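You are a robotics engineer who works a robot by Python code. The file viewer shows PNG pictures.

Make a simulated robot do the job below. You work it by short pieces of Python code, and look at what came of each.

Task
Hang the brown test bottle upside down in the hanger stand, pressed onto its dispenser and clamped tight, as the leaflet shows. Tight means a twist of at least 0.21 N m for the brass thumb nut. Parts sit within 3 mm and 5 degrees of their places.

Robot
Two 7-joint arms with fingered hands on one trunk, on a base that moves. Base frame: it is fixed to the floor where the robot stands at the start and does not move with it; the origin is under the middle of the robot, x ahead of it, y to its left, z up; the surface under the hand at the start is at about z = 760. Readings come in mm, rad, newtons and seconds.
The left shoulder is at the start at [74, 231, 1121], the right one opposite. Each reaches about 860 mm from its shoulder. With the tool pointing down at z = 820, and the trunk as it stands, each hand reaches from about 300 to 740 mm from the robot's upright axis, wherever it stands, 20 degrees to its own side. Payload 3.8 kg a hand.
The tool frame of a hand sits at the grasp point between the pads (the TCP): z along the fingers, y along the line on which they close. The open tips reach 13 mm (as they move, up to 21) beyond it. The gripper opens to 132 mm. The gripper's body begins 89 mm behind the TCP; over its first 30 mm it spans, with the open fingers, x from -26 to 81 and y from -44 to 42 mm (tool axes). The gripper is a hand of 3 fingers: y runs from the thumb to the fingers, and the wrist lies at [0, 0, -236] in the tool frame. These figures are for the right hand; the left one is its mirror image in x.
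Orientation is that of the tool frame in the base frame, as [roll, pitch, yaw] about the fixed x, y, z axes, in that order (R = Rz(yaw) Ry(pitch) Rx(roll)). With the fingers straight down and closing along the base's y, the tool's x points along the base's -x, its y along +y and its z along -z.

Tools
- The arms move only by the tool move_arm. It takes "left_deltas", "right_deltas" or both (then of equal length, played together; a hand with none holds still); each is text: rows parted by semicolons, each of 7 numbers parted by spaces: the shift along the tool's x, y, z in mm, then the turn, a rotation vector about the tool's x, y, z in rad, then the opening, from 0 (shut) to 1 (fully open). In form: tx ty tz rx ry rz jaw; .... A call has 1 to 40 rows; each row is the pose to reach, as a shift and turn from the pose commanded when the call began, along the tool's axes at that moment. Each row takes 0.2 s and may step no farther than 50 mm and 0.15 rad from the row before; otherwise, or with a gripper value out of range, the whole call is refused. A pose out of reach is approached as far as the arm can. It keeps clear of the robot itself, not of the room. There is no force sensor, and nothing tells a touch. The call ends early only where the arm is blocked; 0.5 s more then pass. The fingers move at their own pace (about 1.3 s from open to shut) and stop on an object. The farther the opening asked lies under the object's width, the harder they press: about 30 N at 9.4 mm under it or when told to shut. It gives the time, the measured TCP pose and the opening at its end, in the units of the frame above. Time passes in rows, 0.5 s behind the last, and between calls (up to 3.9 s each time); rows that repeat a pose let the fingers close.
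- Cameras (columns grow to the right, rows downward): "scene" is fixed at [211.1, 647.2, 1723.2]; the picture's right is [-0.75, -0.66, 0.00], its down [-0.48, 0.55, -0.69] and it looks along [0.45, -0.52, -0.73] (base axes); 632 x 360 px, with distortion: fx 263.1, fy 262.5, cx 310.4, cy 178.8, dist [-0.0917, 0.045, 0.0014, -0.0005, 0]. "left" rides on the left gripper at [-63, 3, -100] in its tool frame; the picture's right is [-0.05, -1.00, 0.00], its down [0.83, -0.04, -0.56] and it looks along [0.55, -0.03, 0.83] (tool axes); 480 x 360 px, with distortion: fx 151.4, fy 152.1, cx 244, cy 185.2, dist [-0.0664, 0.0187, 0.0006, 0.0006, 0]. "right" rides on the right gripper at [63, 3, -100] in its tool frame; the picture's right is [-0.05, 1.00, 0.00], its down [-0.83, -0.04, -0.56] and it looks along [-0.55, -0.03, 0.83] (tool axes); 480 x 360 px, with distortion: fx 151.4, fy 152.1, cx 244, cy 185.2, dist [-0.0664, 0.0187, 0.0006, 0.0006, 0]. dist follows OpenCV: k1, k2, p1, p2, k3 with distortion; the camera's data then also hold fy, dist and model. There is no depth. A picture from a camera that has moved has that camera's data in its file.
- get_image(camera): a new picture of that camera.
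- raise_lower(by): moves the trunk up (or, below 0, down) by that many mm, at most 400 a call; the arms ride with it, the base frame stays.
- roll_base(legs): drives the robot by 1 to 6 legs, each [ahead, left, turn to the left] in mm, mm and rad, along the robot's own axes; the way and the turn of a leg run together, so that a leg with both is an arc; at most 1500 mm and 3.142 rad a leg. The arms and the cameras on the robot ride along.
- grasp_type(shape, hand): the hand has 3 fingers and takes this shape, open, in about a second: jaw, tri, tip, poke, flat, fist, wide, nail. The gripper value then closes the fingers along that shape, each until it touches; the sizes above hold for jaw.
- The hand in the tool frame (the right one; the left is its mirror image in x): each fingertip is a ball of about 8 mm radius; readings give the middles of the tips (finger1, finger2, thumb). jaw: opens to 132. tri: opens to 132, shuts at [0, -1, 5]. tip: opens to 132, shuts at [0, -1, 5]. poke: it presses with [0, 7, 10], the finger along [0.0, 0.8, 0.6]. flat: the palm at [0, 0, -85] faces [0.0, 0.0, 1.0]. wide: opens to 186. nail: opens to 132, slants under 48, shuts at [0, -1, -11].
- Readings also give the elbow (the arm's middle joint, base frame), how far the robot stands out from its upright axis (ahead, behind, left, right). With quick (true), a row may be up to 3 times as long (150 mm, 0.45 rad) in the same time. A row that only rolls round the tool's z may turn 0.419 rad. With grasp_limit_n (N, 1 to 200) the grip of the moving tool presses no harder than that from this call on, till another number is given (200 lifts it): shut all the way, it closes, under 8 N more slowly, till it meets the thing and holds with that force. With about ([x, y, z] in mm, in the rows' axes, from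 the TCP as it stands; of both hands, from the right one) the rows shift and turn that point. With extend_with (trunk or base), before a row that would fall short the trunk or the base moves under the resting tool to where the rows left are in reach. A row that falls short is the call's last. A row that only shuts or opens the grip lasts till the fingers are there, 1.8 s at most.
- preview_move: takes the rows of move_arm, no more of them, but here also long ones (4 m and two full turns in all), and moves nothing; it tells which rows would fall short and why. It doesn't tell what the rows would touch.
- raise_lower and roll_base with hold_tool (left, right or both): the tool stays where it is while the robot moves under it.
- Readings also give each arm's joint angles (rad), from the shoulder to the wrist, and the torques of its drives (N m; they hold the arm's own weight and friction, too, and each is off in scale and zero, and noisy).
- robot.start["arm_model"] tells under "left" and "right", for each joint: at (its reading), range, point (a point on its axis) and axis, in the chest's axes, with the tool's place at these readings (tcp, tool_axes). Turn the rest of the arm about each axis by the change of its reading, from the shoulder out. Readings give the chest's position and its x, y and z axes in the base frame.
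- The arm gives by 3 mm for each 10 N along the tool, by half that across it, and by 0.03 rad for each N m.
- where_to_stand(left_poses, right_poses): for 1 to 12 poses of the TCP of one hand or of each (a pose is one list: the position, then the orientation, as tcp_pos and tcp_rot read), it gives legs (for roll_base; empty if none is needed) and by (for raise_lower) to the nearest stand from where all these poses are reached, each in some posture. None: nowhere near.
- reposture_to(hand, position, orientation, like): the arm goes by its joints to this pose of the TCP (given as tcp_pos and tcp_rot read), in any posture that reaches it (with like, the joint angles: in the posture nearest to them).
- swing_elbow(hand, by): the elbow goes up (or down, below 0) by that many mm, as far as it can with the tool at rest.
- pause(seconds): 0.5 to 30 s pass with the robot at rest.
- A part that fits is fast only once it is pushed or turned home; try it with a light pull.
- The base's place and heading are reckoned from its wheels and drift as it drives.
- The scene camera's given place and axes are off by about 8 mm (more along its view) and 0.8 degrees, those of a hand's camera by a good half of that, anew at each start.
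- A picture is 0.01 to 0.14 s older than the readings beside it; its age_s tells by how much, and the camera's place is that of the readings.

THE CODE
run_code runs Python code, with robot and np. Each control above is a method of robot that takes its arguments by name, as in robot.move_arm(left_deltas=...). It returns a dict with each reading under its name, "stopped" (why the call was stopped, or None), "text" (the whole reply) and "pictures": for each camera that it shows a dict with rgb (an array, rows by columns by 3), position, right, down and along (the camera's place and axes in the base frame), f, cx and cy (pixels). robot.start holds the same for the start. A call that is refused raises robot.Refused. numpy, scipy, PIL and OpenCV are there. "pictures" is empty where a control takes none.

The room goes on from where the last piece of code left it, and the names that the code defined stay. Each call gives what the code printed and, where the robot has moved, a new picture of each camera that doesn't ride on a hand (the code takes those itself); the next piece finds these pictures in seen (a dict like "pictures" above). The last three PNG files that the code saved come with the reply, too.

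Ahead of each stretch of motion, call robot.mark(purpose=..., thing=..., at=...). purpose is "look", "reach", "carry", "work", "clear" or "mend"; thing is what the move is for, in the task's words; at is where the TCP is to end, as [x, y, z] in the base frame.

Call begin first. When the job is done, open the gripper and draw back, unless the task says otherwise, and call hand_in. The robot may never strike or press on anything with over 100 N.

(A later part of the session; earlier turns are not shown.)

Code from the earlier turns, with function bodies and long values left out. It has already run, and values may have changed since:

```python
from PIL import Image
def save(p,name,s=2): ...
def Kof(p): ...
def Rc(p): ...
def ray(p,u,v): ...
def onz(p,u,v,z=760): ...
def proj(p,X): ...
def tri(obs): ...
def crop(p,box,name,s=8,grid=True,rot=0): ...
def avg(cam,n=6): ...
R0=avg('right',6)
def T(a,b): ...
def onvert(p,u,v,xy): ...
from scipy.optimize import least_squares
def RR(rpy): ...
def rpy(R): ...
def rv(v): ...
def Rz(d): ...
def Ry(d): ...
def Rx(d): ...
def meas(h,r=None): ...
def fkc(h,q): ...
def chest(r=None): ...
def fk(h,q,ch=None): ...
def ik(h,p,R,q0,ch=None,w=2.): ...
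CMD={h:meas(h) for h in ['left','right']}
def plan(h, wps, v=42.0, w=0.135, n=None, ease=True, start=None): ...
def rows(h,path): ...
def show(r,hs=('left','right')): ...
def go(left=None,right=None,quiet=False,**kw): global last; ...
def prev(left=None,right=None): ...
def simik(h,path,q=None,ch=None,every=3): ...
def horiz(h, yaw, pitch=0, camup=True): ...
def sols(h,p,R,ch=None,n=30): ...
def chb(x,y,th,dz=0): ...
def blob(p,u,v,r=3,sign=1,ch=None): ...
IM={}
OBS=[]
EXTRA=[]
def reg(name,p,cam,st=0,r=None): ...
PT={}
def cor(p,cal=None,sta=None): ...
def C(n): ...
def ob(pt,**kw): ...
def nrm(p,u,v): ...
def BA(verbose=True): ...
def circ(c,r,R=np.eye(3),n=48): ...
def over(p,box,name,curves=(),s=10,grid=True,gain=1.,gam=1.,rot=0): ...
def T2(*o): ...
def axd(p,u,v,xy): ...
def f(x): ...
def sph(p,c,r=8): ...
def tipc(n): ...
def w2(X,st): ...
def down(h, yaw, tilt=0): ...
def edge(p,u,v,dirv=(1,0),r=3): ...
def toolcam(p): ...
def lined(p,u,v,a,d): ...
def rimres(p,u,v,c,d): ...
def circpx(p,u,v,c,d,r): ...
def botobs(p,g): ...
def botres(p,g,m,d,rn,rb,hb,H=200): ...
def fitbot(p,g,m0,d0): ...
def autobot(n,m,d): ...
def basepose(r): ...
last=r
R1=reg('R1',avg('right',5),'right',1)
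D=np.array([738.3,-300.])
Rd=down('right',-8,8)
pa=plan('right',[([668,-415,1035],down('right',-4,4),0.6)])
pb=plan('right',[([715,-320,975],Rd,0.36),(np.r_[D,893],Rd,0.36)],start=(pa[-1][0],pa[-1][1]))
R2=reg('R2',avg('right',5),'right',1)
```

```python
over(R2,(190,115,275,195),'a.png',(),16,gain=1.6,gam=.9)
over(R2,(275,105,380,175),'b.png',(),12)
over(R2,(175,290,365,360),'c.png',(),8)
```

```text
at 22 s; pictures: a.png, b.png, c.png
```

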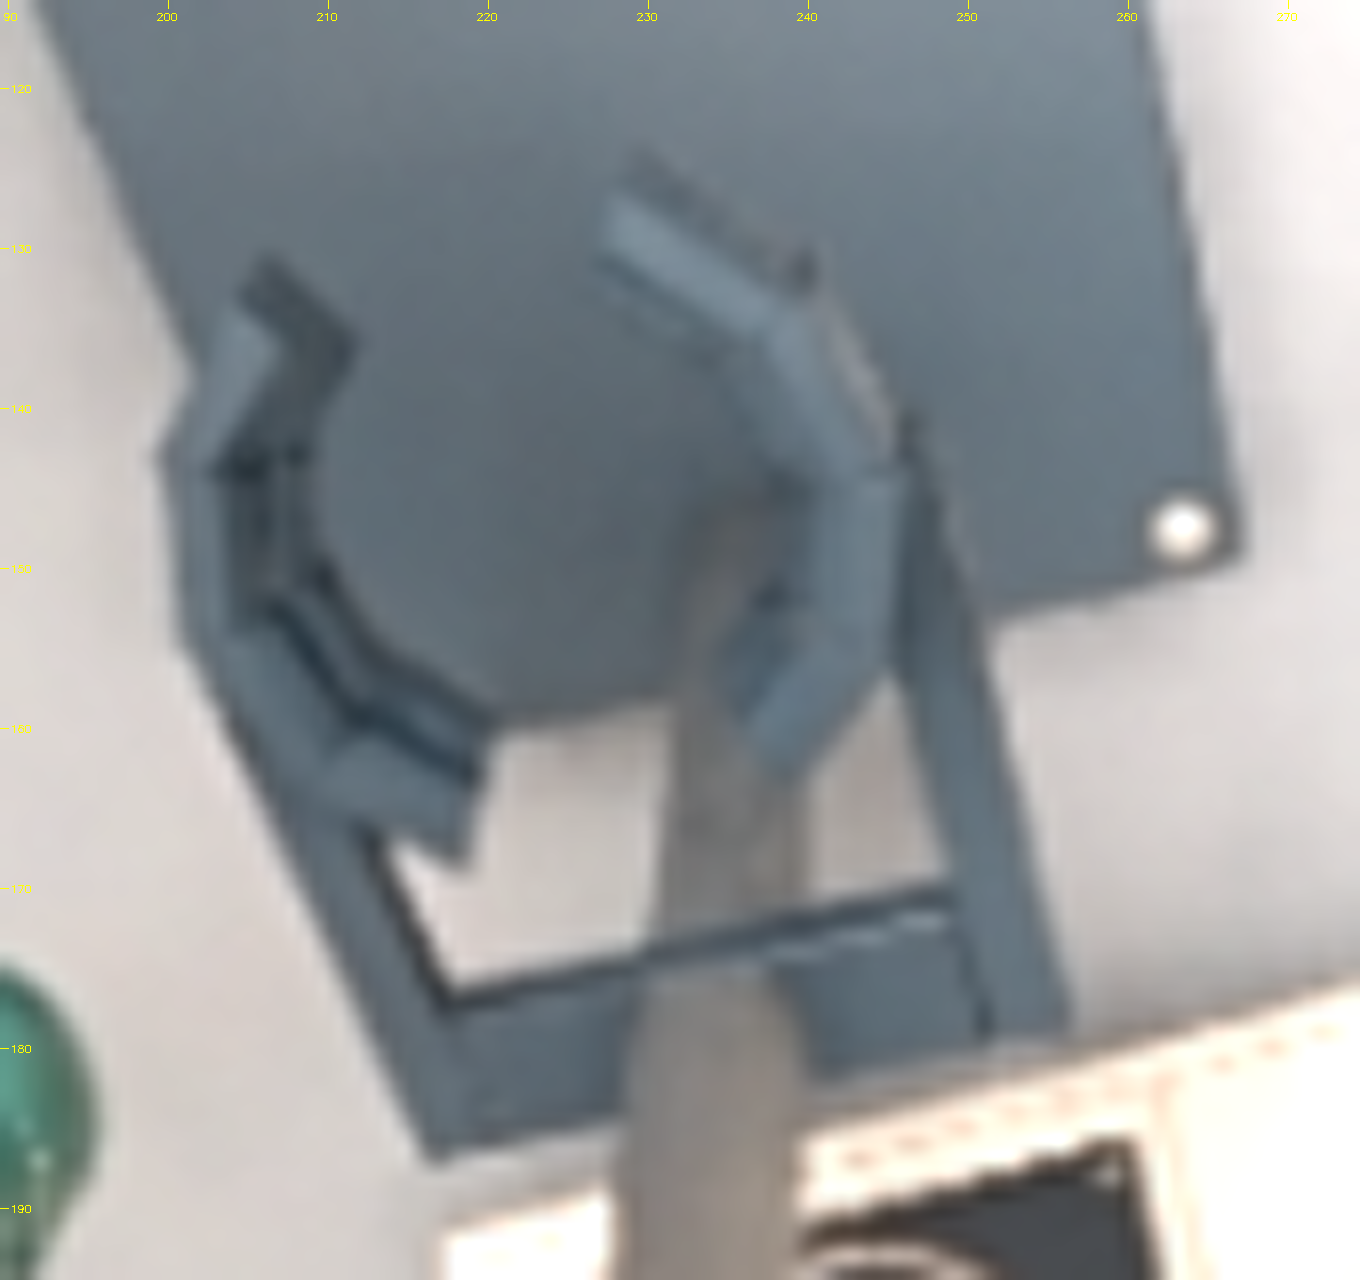

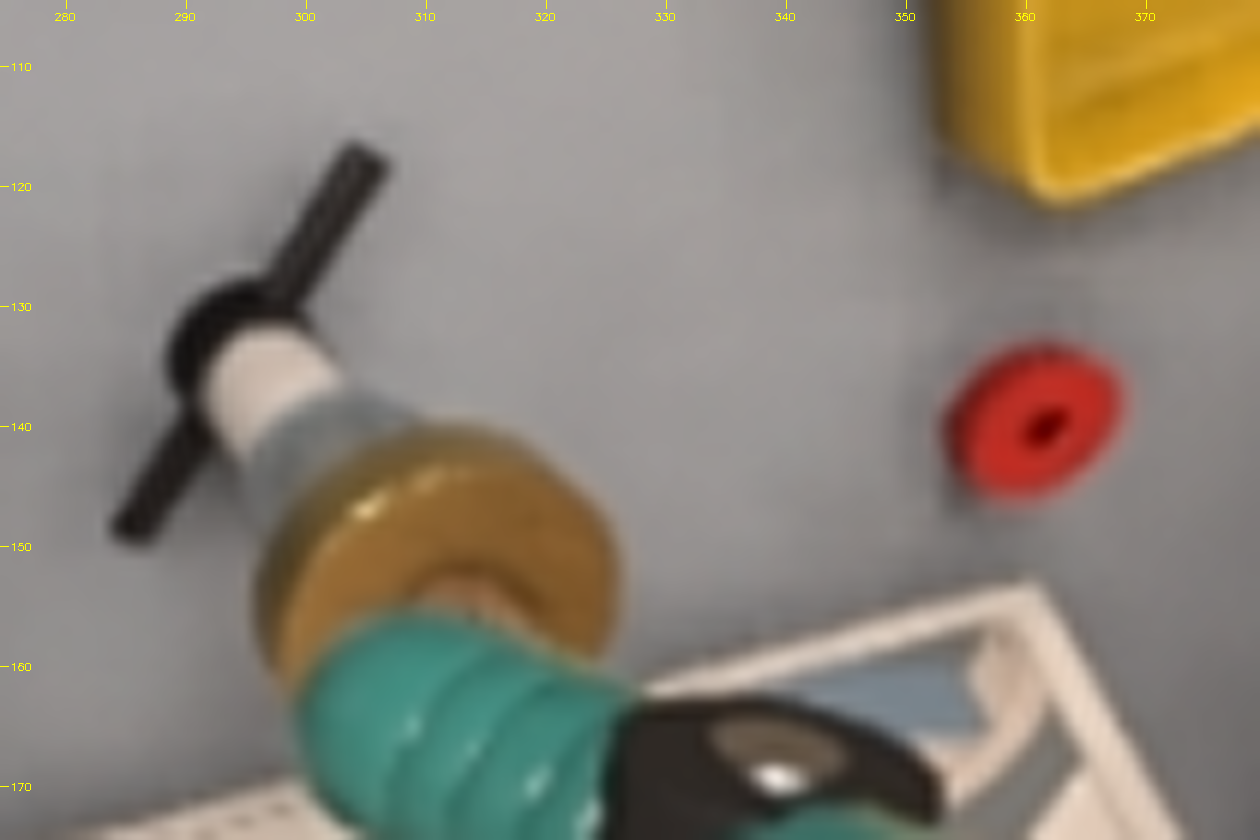

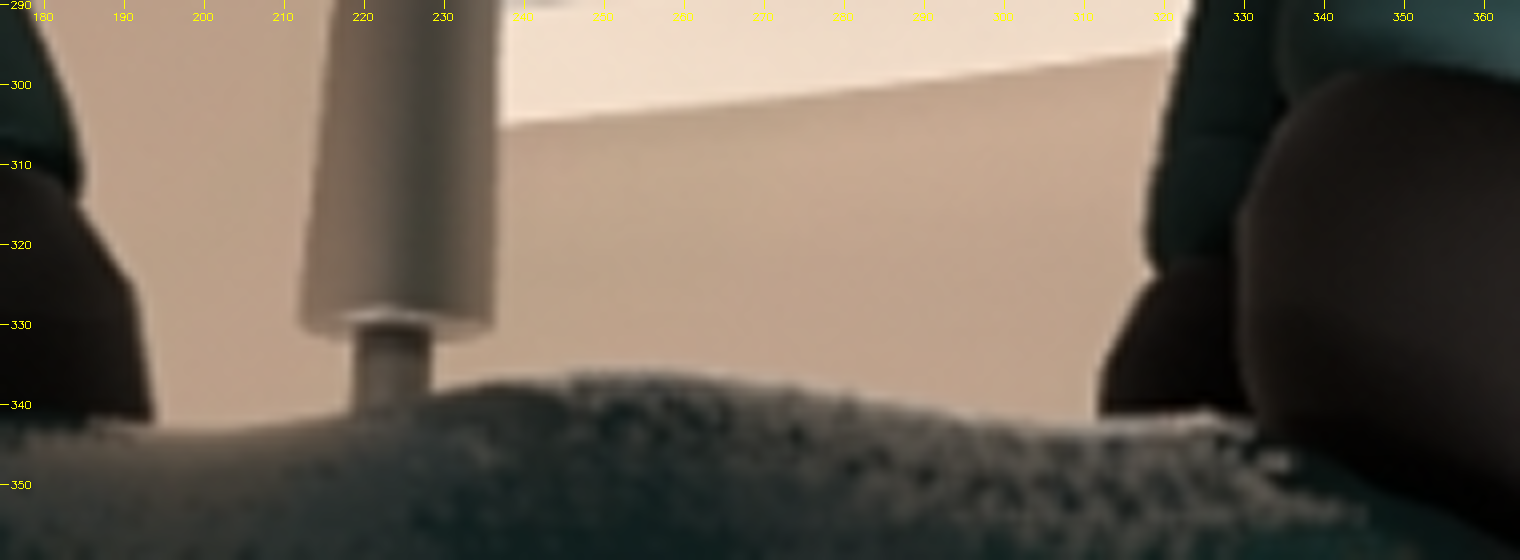

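```python
ob('stFL',R2=blob(R2,250,77)); ob('stFR',R2=blob(R2,188,96.3)); ob('stBL',R2=blob(R2,263.5,147.5)); OBS[:]=[o for o in OBS if not(o[0]=='stBL' and o[1]=='R1')]
ob('plhole',R2=(288,40.6)); ob('red',R2=(361.6,140)); ob('tblR',R2=(112.3,62.3,1)); ob('lev1',R2=(305.3,117.5)); ob('lev2',R2=(285.5,149))
ob('forkBL',R2=(256.7,179.6)); ob('forkBR',R2=(216.5,187.4)); ob('postsh',R2=(224,330.2)); ob('red2',R2=(243.2,205.8)); ob('leafB',R2=(360.7,152.8,1)); ob('leafB2',R2=(217,191.5,1))
ob('collar',R2=(312.3,156.5,1))
BA()
pq=C('R2')
for z in (897,902,906):
    cs=[onz(pq,*uv,z) for uv in [(203.5,133.7),(218.5,168.7),(228.3,126.3),(239,163),(199.3,143),(200.7,155),(245.8,144),(245,156)]]
    s=least_squares(lambda x:[np.linalg.norm(c[:2]-x[:2])-x[2] for c in cs],[690,-453,35]); print(z,s.x,s.fun,'to post',PT['postsh'][:2]-s.x[:2],np.degrees(np.arctan2(*(PT['postsh'][:2]-s.x[:2])[::-1])))
print('plate centre',np.mean([PT[k] for k in ['stFL','stFR','stBL','stBR']],0),np.degrees(np.arctan2(*(PT['stBL']-PT['stFL']+PT['stBR']-PT['stFR'])[1::-1])))
```

```text
scene [-2.83  6.74 -1.75] [-0.76  0.01 -0.53]
left [-0.79  0.27 -2.84] [ 0.11  0.08 -0.16]
right [-2.62 -0.4   0.21] [-0.09  0.    0.1 ]
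st 0 [-3.93  1.41] 0.1267641220773149
rms 0.48528812967397644 extra [ 0.01  0.15  0.   -0.02  0.05  0.05  0.05  0.   -0.05  0.07 -0.14  0.31 -0.03 -0.02]
caphole [487.37 444.11 776.36] S0:0.1 L0:0.2
collar [ 738.81 -299.42  878.89] R1:0.3 R0:0.1 S0:0.3 R2:0.3
cork [ 738.8  -299.43  901.37] S0:0.4 R0:0.3
forkBL [ 762.94 -404.38  897.96] R1:0.3 R0:0.7 S1:0.4 R2:0.6
forkBR [ 772.22 -483.14  897.98] R1:0.3 R2:0.3
iceBL [624.12 373.95 774.74] S0:0.3 R0:0.0 L1:0.2
iceBR [645.34 200.94 774.77] S0:0.9 L1:0.4 L2:0.1
iceFL [493.57 357.73 774.75] S0:0.2 R0:0.3 L0:0.2
iceFR [515.04 187.05 774.75] S0:0.1 R0:0.0 L0:0.1
leafA [714.72 560.65 762.34] S0:0.2 R0:0.8 L1:0.3 L2:0.4
leafB [ 806.9  -117.61  764.04] S0:0.1 R0:0.6 L1:0.4 L2:1.0 R2:0.3
leafB2 [ 890.31 -528.5   768.94] R1:0.1 S1:0.5 R0:1.5 R2:0.8
leafTL [ 863.27  585.98 1024.87] S0:0.1 L1:0.1
leafTR [ 940.05  170.55 1024.58] S0:0.0 L1:0.1 L2:0.1
lev1 [ 701.67 -278.3   762.99] R1:0.4 R0:0.0 S0:0.3 R2:0.4
lev2 [ 774.16 -320.96  762.96] R1:0.2 S0:0.2 R2:0.2
nut [679.01 421.   773.29] S0:0.2 R0:0.6 L1:0.2 L2:0.5
nutpic [794.7  478.41 871.74] S0:0.2 R0:0.4 L1:0.3 L2:0.4
plhole [ 561.91 -324.1   769.39] S0:0.2 R0:0.2 L0:0.3 R1:0.3 R2:0.2
postsh [ 757.01 -444.61 1106.57] R1:0.3 S1:0.4 R2:0.3
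posttop [ 757.08 -444.77 1140.06] R1:0.2 S1:0.1
red [ 765.89 -135.14  775.86] S0:0.4 R0:0.2 L1:0.3 L2:1.0 R1:0.3 R2:0.2
red2 [ 909.61 -448.69  819.15] R1:0.1 S1:0.4 R0:0.1 R2:0.2
redpic [ 859.09 -182.77  831.86] S0:0.4 R0:0.2 L1:0.7 L2:0.7
stBL [ 760.32 -378.26  773.27] R0:1.7 R2:0.6
stBR [ 774.31 -509.49  773.24] R1:0.0
stFL [ 608.4  -397.1   773.24] S0:0.6 R0:0.2 R1:0.1 R2:0.2
stFR [ 624.45 -528.19  773.27] R1:0.3 R0:0.2 R2:0.2
tblL [390.44 568.51 760.91] S0:0.4 L0:0.3
tblR [ 547.87 -659.56  760.91] S1:0.3 R0:0.8 R1:0.8 R2:0.6
897 [ 697.15 -455.3    38.24] [-0.69  0.29  0.1  -1.38 -0.24  0.8   0.62  0.5 ] to post [59.86 10.69] 10.124450189243952
902 [ 695.   -454.28   37.41] [-0.67  0.29  0.09 -1.35 -0.24  0.78  0.6   0.49] to post [62.01  9.67] 8.860449583933304
906 [ 693.28 -453.46   36.75] [-0.66  0.28  0.09 -1.33 -0.23  0.77  0.59  0.48] to post [63.73  8.85] 7.904768468462099
plate centre [ 691.87 -453.26  773.25] 7.090514869045721
at 22 s; pictures: none, as the robot has not moved
```

```python
D=np.array([738.8,-299.5])
def tcp_for(Xw,R,xt): return np.array(Xw,float)-R@np.array(xt,float)
pdg=tcp_for(np.r_[D,892],Rd,[0,2.5,4.5])
pa=plan('right',[([712,-330,985],Rd,0.4),(pdg+[-3,0,45],Rd,0.34)],v=38)
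go(right=pa)
R3=reg('R3',avg('right',5),'right',1); print(last['right_fingertips'])
dc=[circ([*D,879],27),circ([*D,879],8.5),circ([*D,902],8)]
over(C('R3'),(0,0,480,360),'a.png',(),3)
over(C('R3'),(180,70,320,210),'b.png',dc+tipc('R3'),9)
```

```text
t 23.9 stopped None
right [ 736.5 -299.3  939.4] err [ 1.67  2.59 -2.06] [0.34 0.1  0.05] w 42.9 
   q [2.22, 0.581, -1.527, 1.265, -1.398, 1.449, 2.848] tq [17.17, 5.41, 6.67, -0.82, -0.11, -0.11, 0.08]
[[12.6, 29.6, 4.7], [-11.8, 28.8, 4.7], [1.0, -28.8, 4.4]]
at 24 s; pictures: scene, a.png, b.png
```

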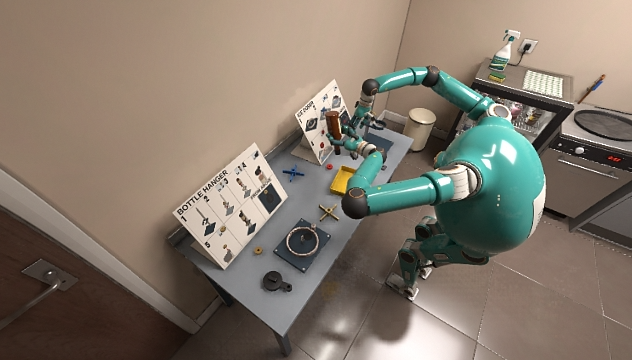

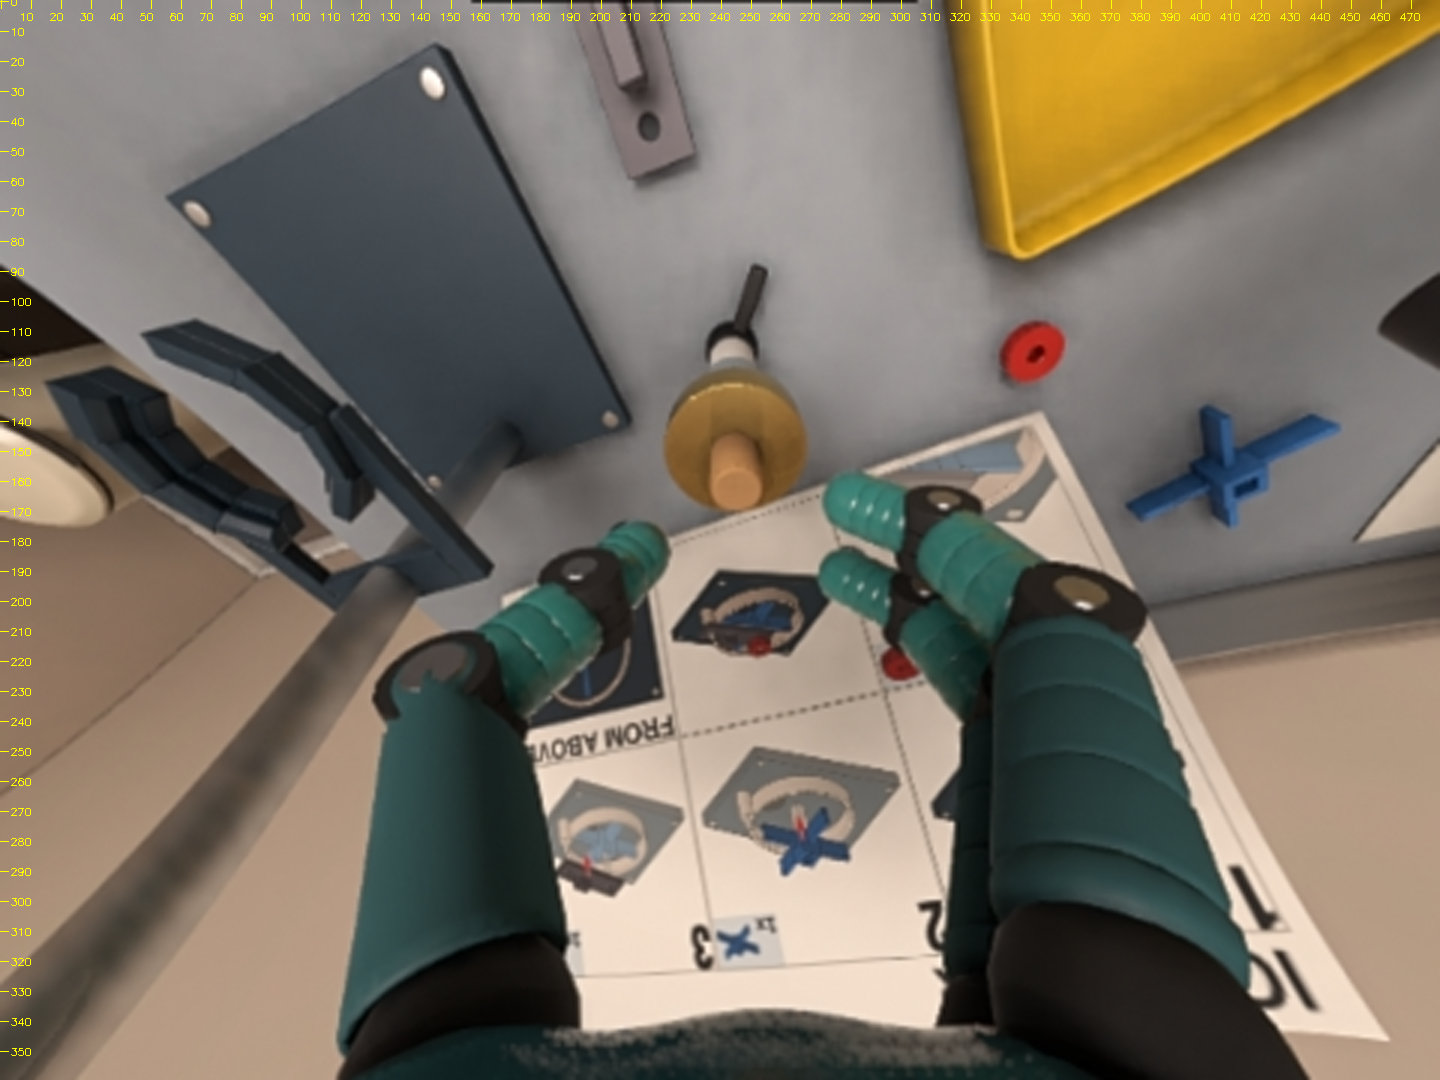

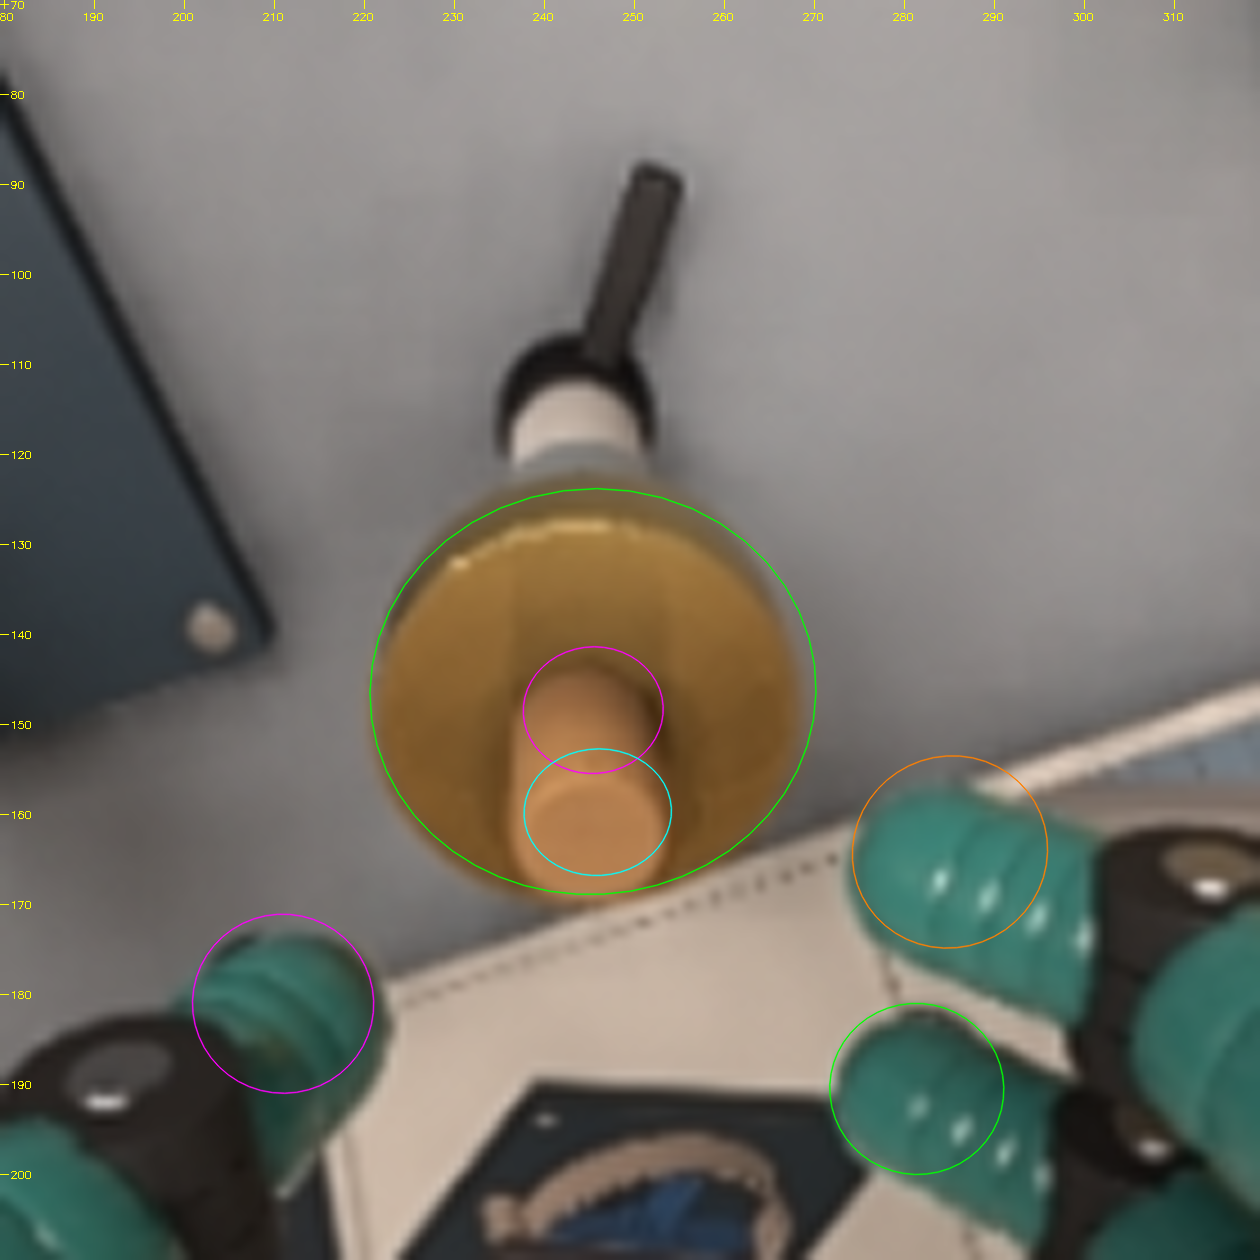

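```python
over(R3,(5,95,175,215),'a.png',(),9,gain=2.2,gam=.85)
TIPS=[('R3',[12,29.2,4.7],(284.3,166.7)),('R3',[-12,29.2,4.7],(281.5,191.3)),('R3',[0,-29.2,4.3],(212.5,183.3)),
('L2',[-12,74.3,4.8],(150,159)),('L2',[12,74.3,4.8],(158,185.3)),('L2',[0,-74.7,4.3],(331.5,180.3))]
def tipres(pt,cal,sta):
    out=[]
    for n,x,uv in TIPS:
        p=IM[n]; q=cor(p,cal,{p['st']:np.zeros(3)}); t,R=p['tcp']; out+=list((proj(q,t+R@x)-uv)/1.0)
    return out
EXTRA[1:]=[tipres]
ob('stFL',R3=blob(R3,144,27,5)); ob('stFR',R3=blob(R3,65.5,70.7,5)); ob('stBL',R3=blob(R3,203,139.3,3)); ob('stBR',R3=blob(R3,144.7,160,3))
OBS[:]=[o for o in OBS if not(o[0]=='stBL' and o[1]=='R0')]
ob('red',R3=(345.3,117.7)); ob('lev1',R3=(252.8,89)); ob('leafB',R3=(347,136.7,1)); ob('collar',R3=(245.1,150.3)); ob('cork',R3=(245,162.3)); ob('forkBL',R3=(164.3,190.3,1)); ob('forkBR',R3=(111.5,204,1))
BA()
```

```text
scene [-2.39  6.85 -2.3 ] [-0.72  0.02 -0.46]
left [ 0.13  0.69 -1.59] [ 0.21  0.08 -0.14]
right [-3.   -1.72 -0.69] [-0.25 -0.09  0.13]
st 0 [-3.83  2.29] 0.02703981303015037
rms 0.47644746294472706 extra [-0.01  0.07  0.03  0.02 -0.01  0.09 -0.01  0.05 -0.5   0.08 -0.13  0.28 -0.02 -0.4   0.38 -0.35  0.57  0.36 -0.84  0.05  0.55  0.17  0.16 -0.6  -0.5   0.59]
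caphole [489.54 444.54 774.85] S0:0.1 L0:0.3
collar [ 739.09 -300.63  879.53] R1:0.1 R0:0.3 S0:0.4 R2:0.8 R3:0.2
cork [ 739.08 -300.83  903.35] S0:0.1 R0:0.8 R3:0.2
forkBL [ 761.66 -404.79  899.17] R1:0.1 R0:0.6 S1:0.5 R2:0.5 R3:1.2
forkBR [ 769.77 -484.28  899.42] R1:0.1 R2:0.6 R3:2.4
iceBL [626.59 374.21 774.21] S0:0.3 R0:0.1 L1:0.2
iceBR [647.53 201.08 774.19] S0:0.9 L1:0.5 L2:0.0
iceFL [495.2  357.99 774.2 ] S0:0.2 R0:0.4 L0:0.3
iceFR [516.29 187.29 774.21] S0:0.1 R0:0.1 L0:0.1
leafA [717.73 560.68 761.78] S0:0.1 R0:0.9 L1:0.3 L2:0.4
leafB [ 808.6  -117.21  764.13] S0:0.2 R0:0.4 L1:0.4 L2:1.2 R2:0.3 R3:0.8
leafB2 [ 889.96 -529.75  769.54] R1:0.1 S1:0.5 R0:1.6 R2:0.9
leafTL [ 866.44  585.8  1024.3 ] S0:0.2 L1:0.1
leafTR [ 941.95  169.94 1024.17] S0:0.2 L1:0.2 L2:0.1
lev1 [ 701.78 -279.04  762.85] R1:0.4 R0:0.1 S0:0.3 R2:0.6 R3:0.1
lev2 [ 774.05 -321.78  762.81] R1:0.2 S0:0.2 R2:0.1
nut [681.66 421.02 772.74] S0:0.2 R0:0.5 L1:0.2 L2:0.5
nutpic [797.27 478.18 871.38] S0:0.2 R0:0.6 L1:0.2 L2:0.4
plhole [ 561.61 -324.61  769.1 ] S0:0.3 R0:0.1 L0:0.3 R1:0.1 R2:0.0
postsh [ 756.13 -445.2  1106.86] R1:0.3 S1:0.4 R2:0.3
posttop [ 756.2  -445.34 1140.37] R1:0.2 S1:0.1
red [ 767.33 -134.89  775.35] S0:0.2 R0:0.1 L1:0.3 L2:1.0 R1:0.6 R2:0.7 R3:0.4
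red2 [ 909.26 -449.82  819.86] R1:0.1 S1:0.4 R0:0.2 R2:0.3
redpic [ 861.01 -183.62  830.97] S0:0.2 R0:0.2 L1:0.7 L2:0.7
stBL [ 759.   -379.42  772.65] R2:0.2 R3:0.1
stBR [ 774.94 -510.93  772.68] R1:0.1 R3:0.1
stFL [ 608.05 -397.64  772.65] S0:0.5 R0:0.1 R1:0.2 R2:0.1 R3:0.1
stFR [ 623.92 -529.17  772.7 ] R1:0.4 R0:0.3 R2:0.4 R3:0.0
tblL [392.42 569.15 760.41] S0:0.3 L0:0.2
tblR [ 546.97 -660.61  760.42] S1:0.2 R0:0.8 R1:1.0 R2:0.7
at 24 s; pictures: a.png
```

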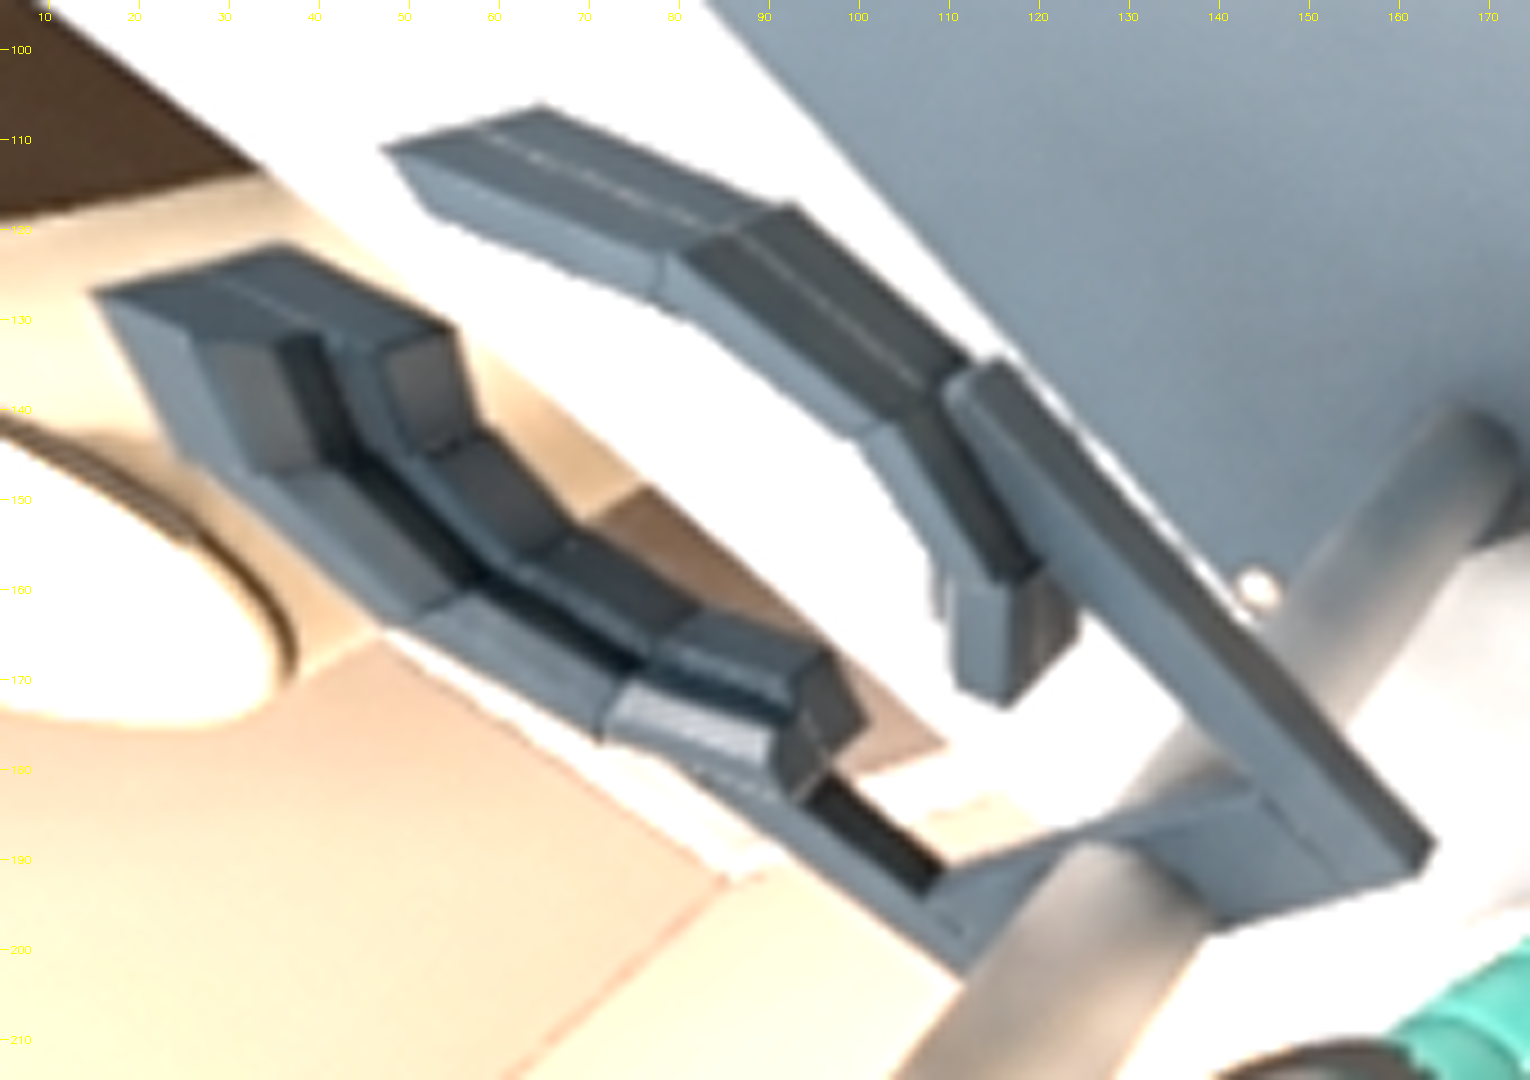

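```python
ob('rRF',R3=(14.5,127,1),R2=(203.5,133.7,.7)); ob('rRB',R3=(93,184,1),R2=(218.5,168.7,.7)); ob('rLF',R3=(46.7,111,1),R2=(228.3,126.3,.7)); ob('rLB',R3=(116.3,173.3,1),R2=(239,163,.7))
ob('forkBL',R3=(162.3,192,1))
BA(False)
rk=['rRF','rRB','rLF','rLB']
for k in rk+['collar','cork','postsh','posttop','lev1','lev2','forkBL','forkBR']: print(k,PT[k])
RC=np.mean([PT[k] for k in rk],0); print('centre',RC,PT['postsh']-RC,np.degrees(np.arctan2(*(PT['postsh']-RC)[1::-1])))
p3=C('R3'); e=(PT['rRF']-RC)[:2]; e/=np.linalg.norm(e); nrm_=np.array([-e[1],e[0],0])
for nm,uv in dict(top_in=(25.5,131.5),cham_bot=(35.5,131.8),ledge_out=(40.3,131.3),ledge_in=(47,133),bot_in=(55,130.7),bot_out=(36,121.5)).items():
    o,d=ray(p3,*uv); X=o+d*np.dot(PT['rRF']-o,nrm_)/np.dot(d,nrm_); print(nm,round(np.linalg.norm((X-RC)[:2]),1),round(X[2],1))
D=PT['collar'][:2].copy()
print('collar r',axd(p3,221,147,D),axd(p3,269,147,D),'cork r',axd(p3,236.2,160,D),axd(p3,253.9,160,D),'hub',axd(p3,234.8,116,D),axd(p3,252.5,116,D))
over(C('R3'),(180,70,320,210),'b.png',[circ([*D,879.5],25.5),circ([*D,869.5],25.5),circ([*D,879.5],8.5),circ([*D,903.4],8.5)]+tipc('R3'),9)
```

```text
rRF [ 664.38 -476.81  907.13]
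rRB [ 727.23 -468.43  907.3 ]
rLF [ 658.8  -438.5   908.26]
rLB [ 720.79 -432.11  907.01]
collar [ 738.99 -300.64  879.75]
cork [ 738.98 -300.84  903.47]
postsh [ 756.09 -445.28 1106.97]
posttop [ 756.15 -445.42 1140.56]
lev1 [ 701.87 -279.1   763.26]
lev2 [ 774.21 -321.87  763.22]
forkBL [ 760.98 -405.2   900.82]
forkBR [ 768.91 -483.93  900.97]
centre [ 692.8  -453.96  907.42] [ 63.29   8.68 199.55] 7.806536676262853
top_in 30.9 907.4
cham_bot 28.4 903.6
ledge_out 27.6 901.0
ledge_in 24.6 899.6
bot_in 24.0 893.2
bot_out 36.2 892.9
collar r 25.98758748329044 25.721418382622424 cork r 9.074631750203158 8.46788661572021 hub 14.87235472605806 14.638286856184353
at 24 s; pictures: b.png
```

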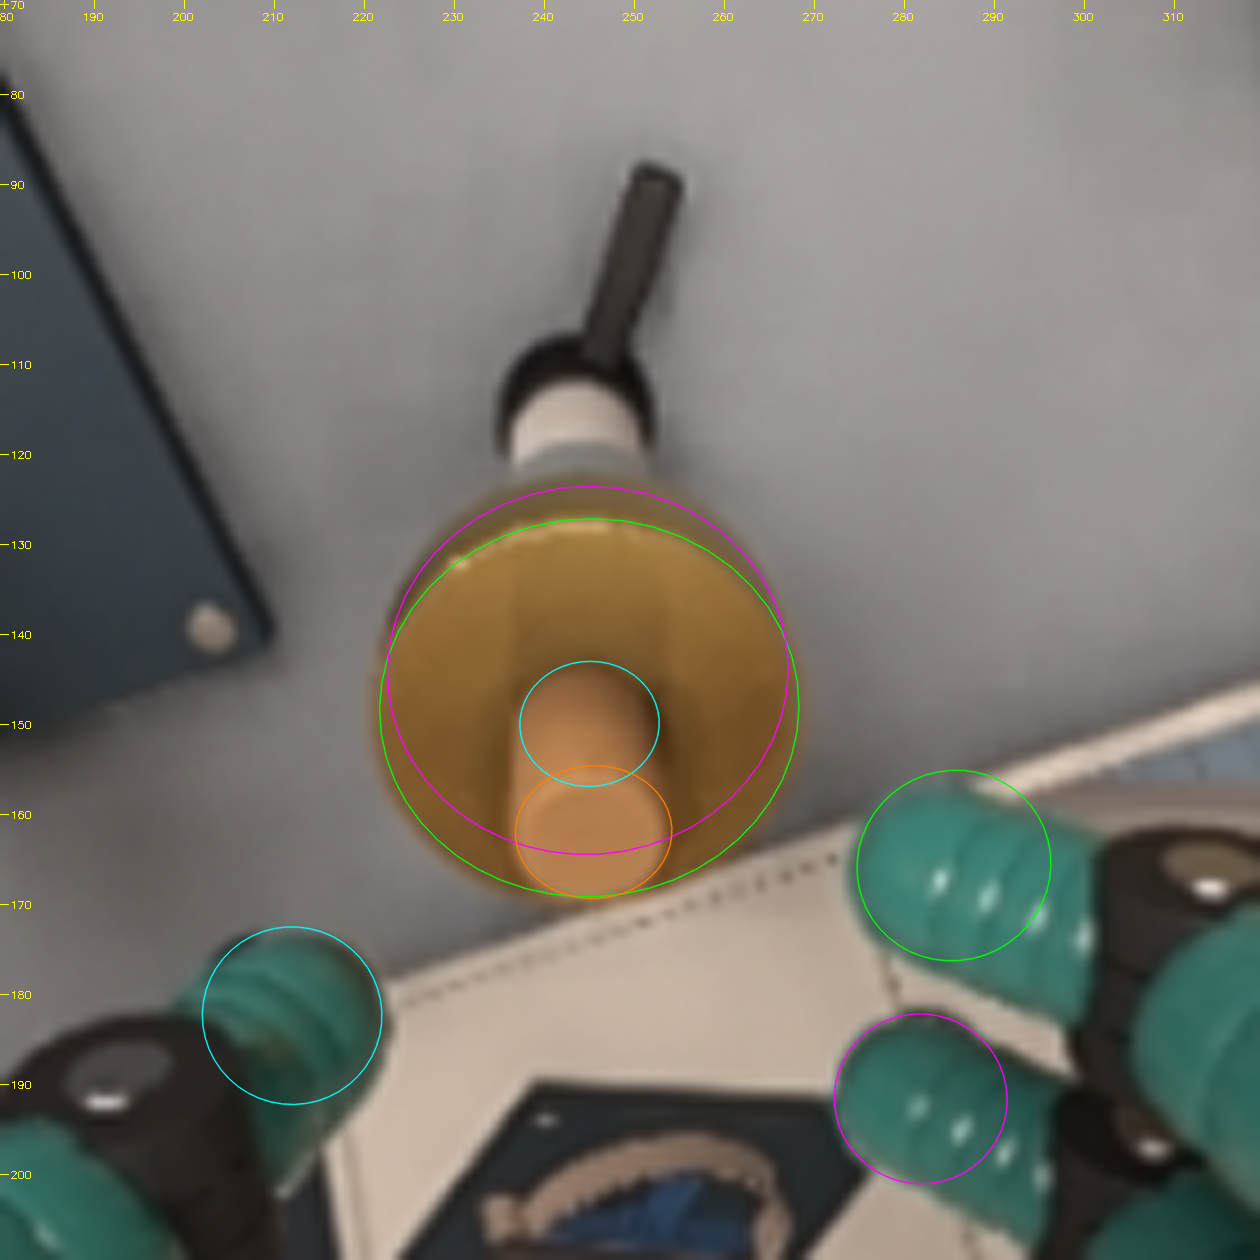

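```python
D=np.array([739.0,-300.7])
pdg=tcp_for(np.r_[D,892],Rd,[0,2.4,4.5])
err=meas('right')[0]-CMD['right'][0]
pa=plan('right',[(pdg-0.6*err,Rd,0.26)],v=20)
go(right=pa)
t,R=meas('right'); print('cork in tool',R.T@(np.r_[D,892]-t))
R4=reg('R4',avg('right',4),'right',1)
over(C('R4'),(160,70,340,230),'b.png',[circ([*D,879.5],26),circ([*D,879.5],8.7),circ([*D,903.4],8.7)]+tipc('R4'),7)
```

```text
t 25.1 stopped None
right [ 735.9 -302.   897.2] err [-1.14  2.54 -0.49] [0.34 0.1  0.05] w 32.8 
   q [2.159, 0.574, -1.557, 1.29, -1.445, 1.384, 2.868] tq [16.93, 5.47, 6.61, -0.53, -0.08, -0.08, 0.07]
cork in tool [-2.15  1.69  5.56]
at 25 s; pictures: scene, b.png
```

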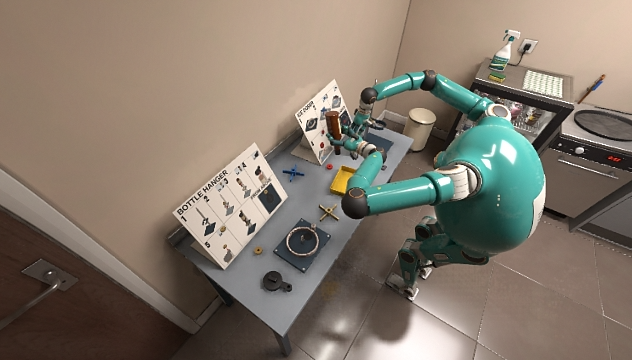

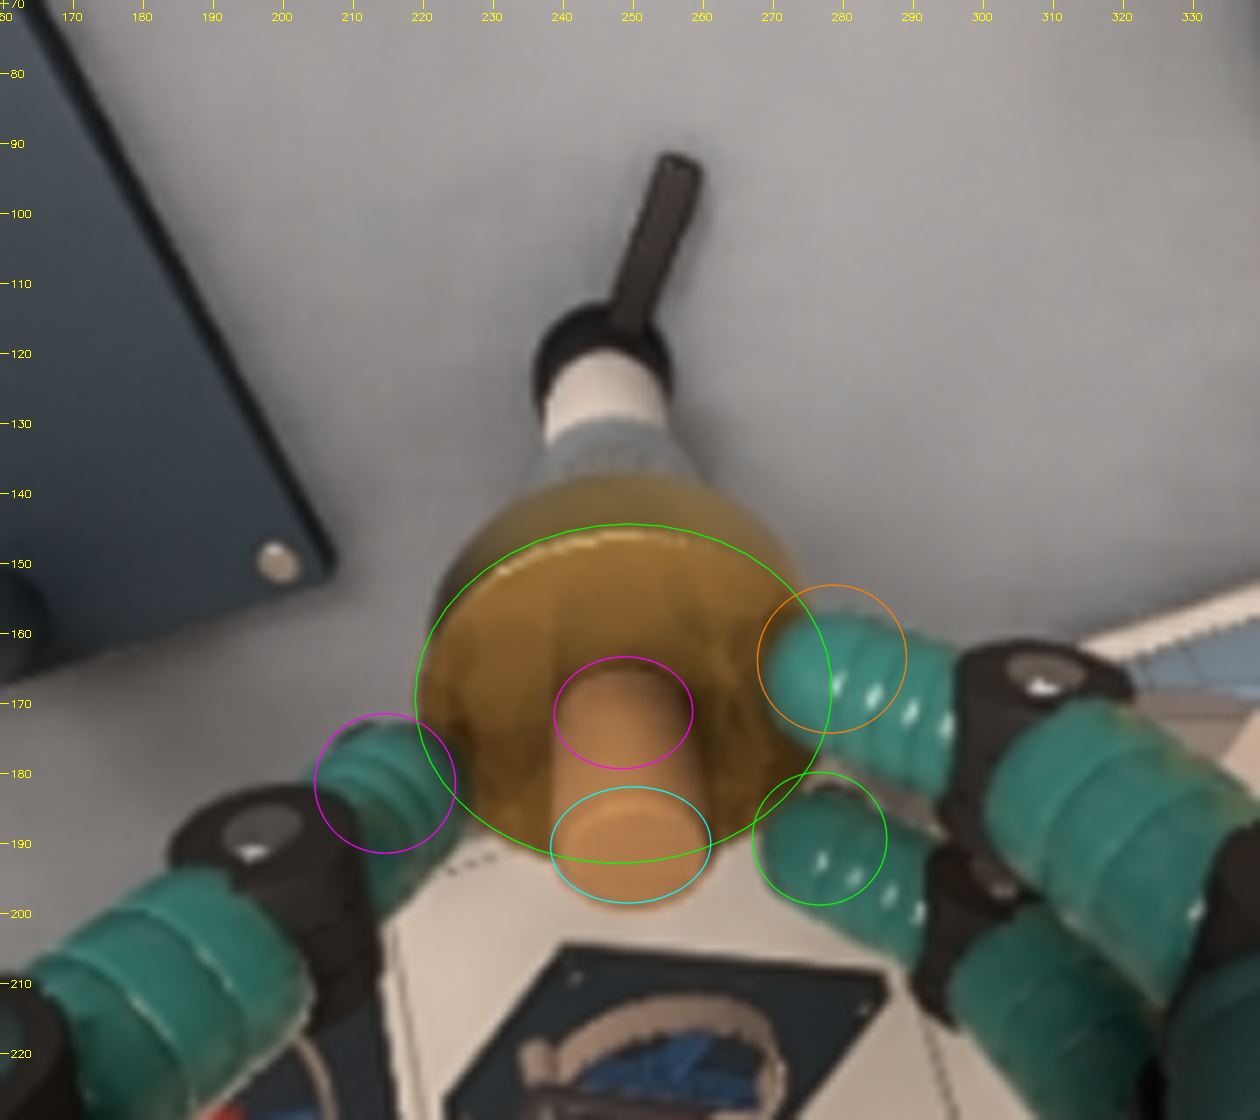

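```python
p=CMD['right'][0]+[3.0,-0.9,-1.0]
go(right=[(p,Rd,0.22),(p,Rd,0.0),(p,Rd,0.0)],grasp_limit_n=25)
t,R=meas('right'); print('cork in tool',R.T@(np.r_[D,892]-t),last['right_fingertips'])
R5=reg('R5',avg('right',4),'right',1)
over(C('R5'),(160,70,340,230),'b.png',[circ([*D,879.5],26),circ([*D,879.5],8.7),circ([*D,903.4],8.7),circ([*D,770],14.7)],7)
```

```text
t 26.8 stopped None
right [ 739.5 -304.2  897.4] err [-0.54  1.24  0.71] [0.34 0.1  0.05] w 8.0 
   q [2.155, 0.572, -1.557, 1.278, -1.445, 1.384, 2.857] tq [16.77, 4.81, 6.76, -0.98, -0.08, 0.0, 0.01]
cork in tool [1.71 3.37 5.23] [[11.6, 13.8, 5.5], [-11.9, 8.9, 5.0], [-0.5, -11.7, 3.5]]
at 27 s; pictures: scene, b.png
```

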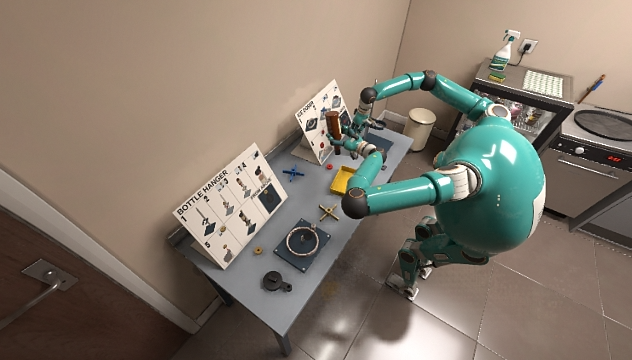

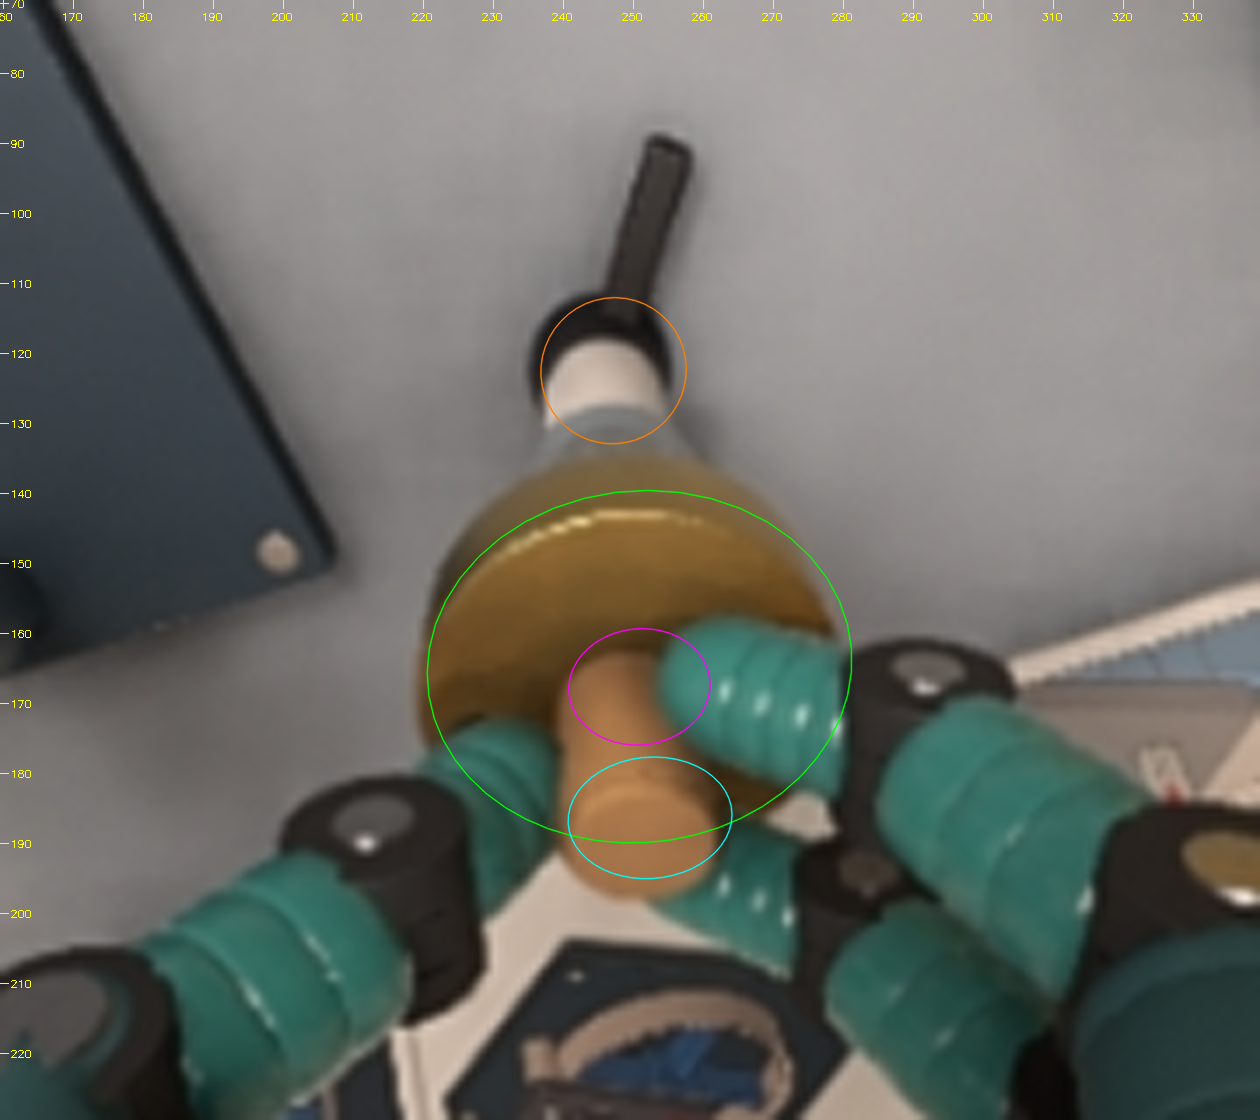

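```python
tg,Rg_=meas('right')
print('lever yaw',np.degrees(np.arctan2(*(PT['lev2']-PT['lev1'])[1::-1])))
Rp=down('right',-8+38,8)
robot.mark(purpose='carry',thing='dispenser',at=[693,-454,930])
p=CMD['right'][0]
pa=plan('right',[(p+[0,0,50],None),([715,-312,1025],down('right',2,8)),([688,-375,1062],down('right',20,8)),([686,-452,1062],Rp)],v=32)
prev(right=pa)
go(right=pa); print(last['right_fingertips'])
R6=reg('R6',avg('right',5),'right',1)
over(C('R6'),(0,0,480,360),'a.png',(),3)
Image.fromarray(np.hstack([over(p,(195,70,305,210),None,(),7) for p in (R5,R6)])).save('b.png')
```

```text
lever yaw -30.593339722266172
every row is in reach
right fingertips at the last pose, as now bent (base frame): [[671.0, -446.0, 1055.0], [693.0, -437.0, 1059.0], [693.0, -462.0, 1058.0]]
t 29.4 stopped None
right [ 686.7 -450.1 1062.6] err [0.7 1.9 0.6] [0.06 0.08 0.3 ] w 8.3 
   q [2.264, 1.107, -1.335, 1.625, -1.255, 1.632, 2.084] tq [14.72, 2.61, 7.54, -1.64, 0.09, -0.04, 0.01]
[[11.6, 13.8, 5.5], [-12.6, 9.3, 4.5], [0.7, -10.6, 3.6]]
at 29 s; pictures: scene, a.png, b.png
```

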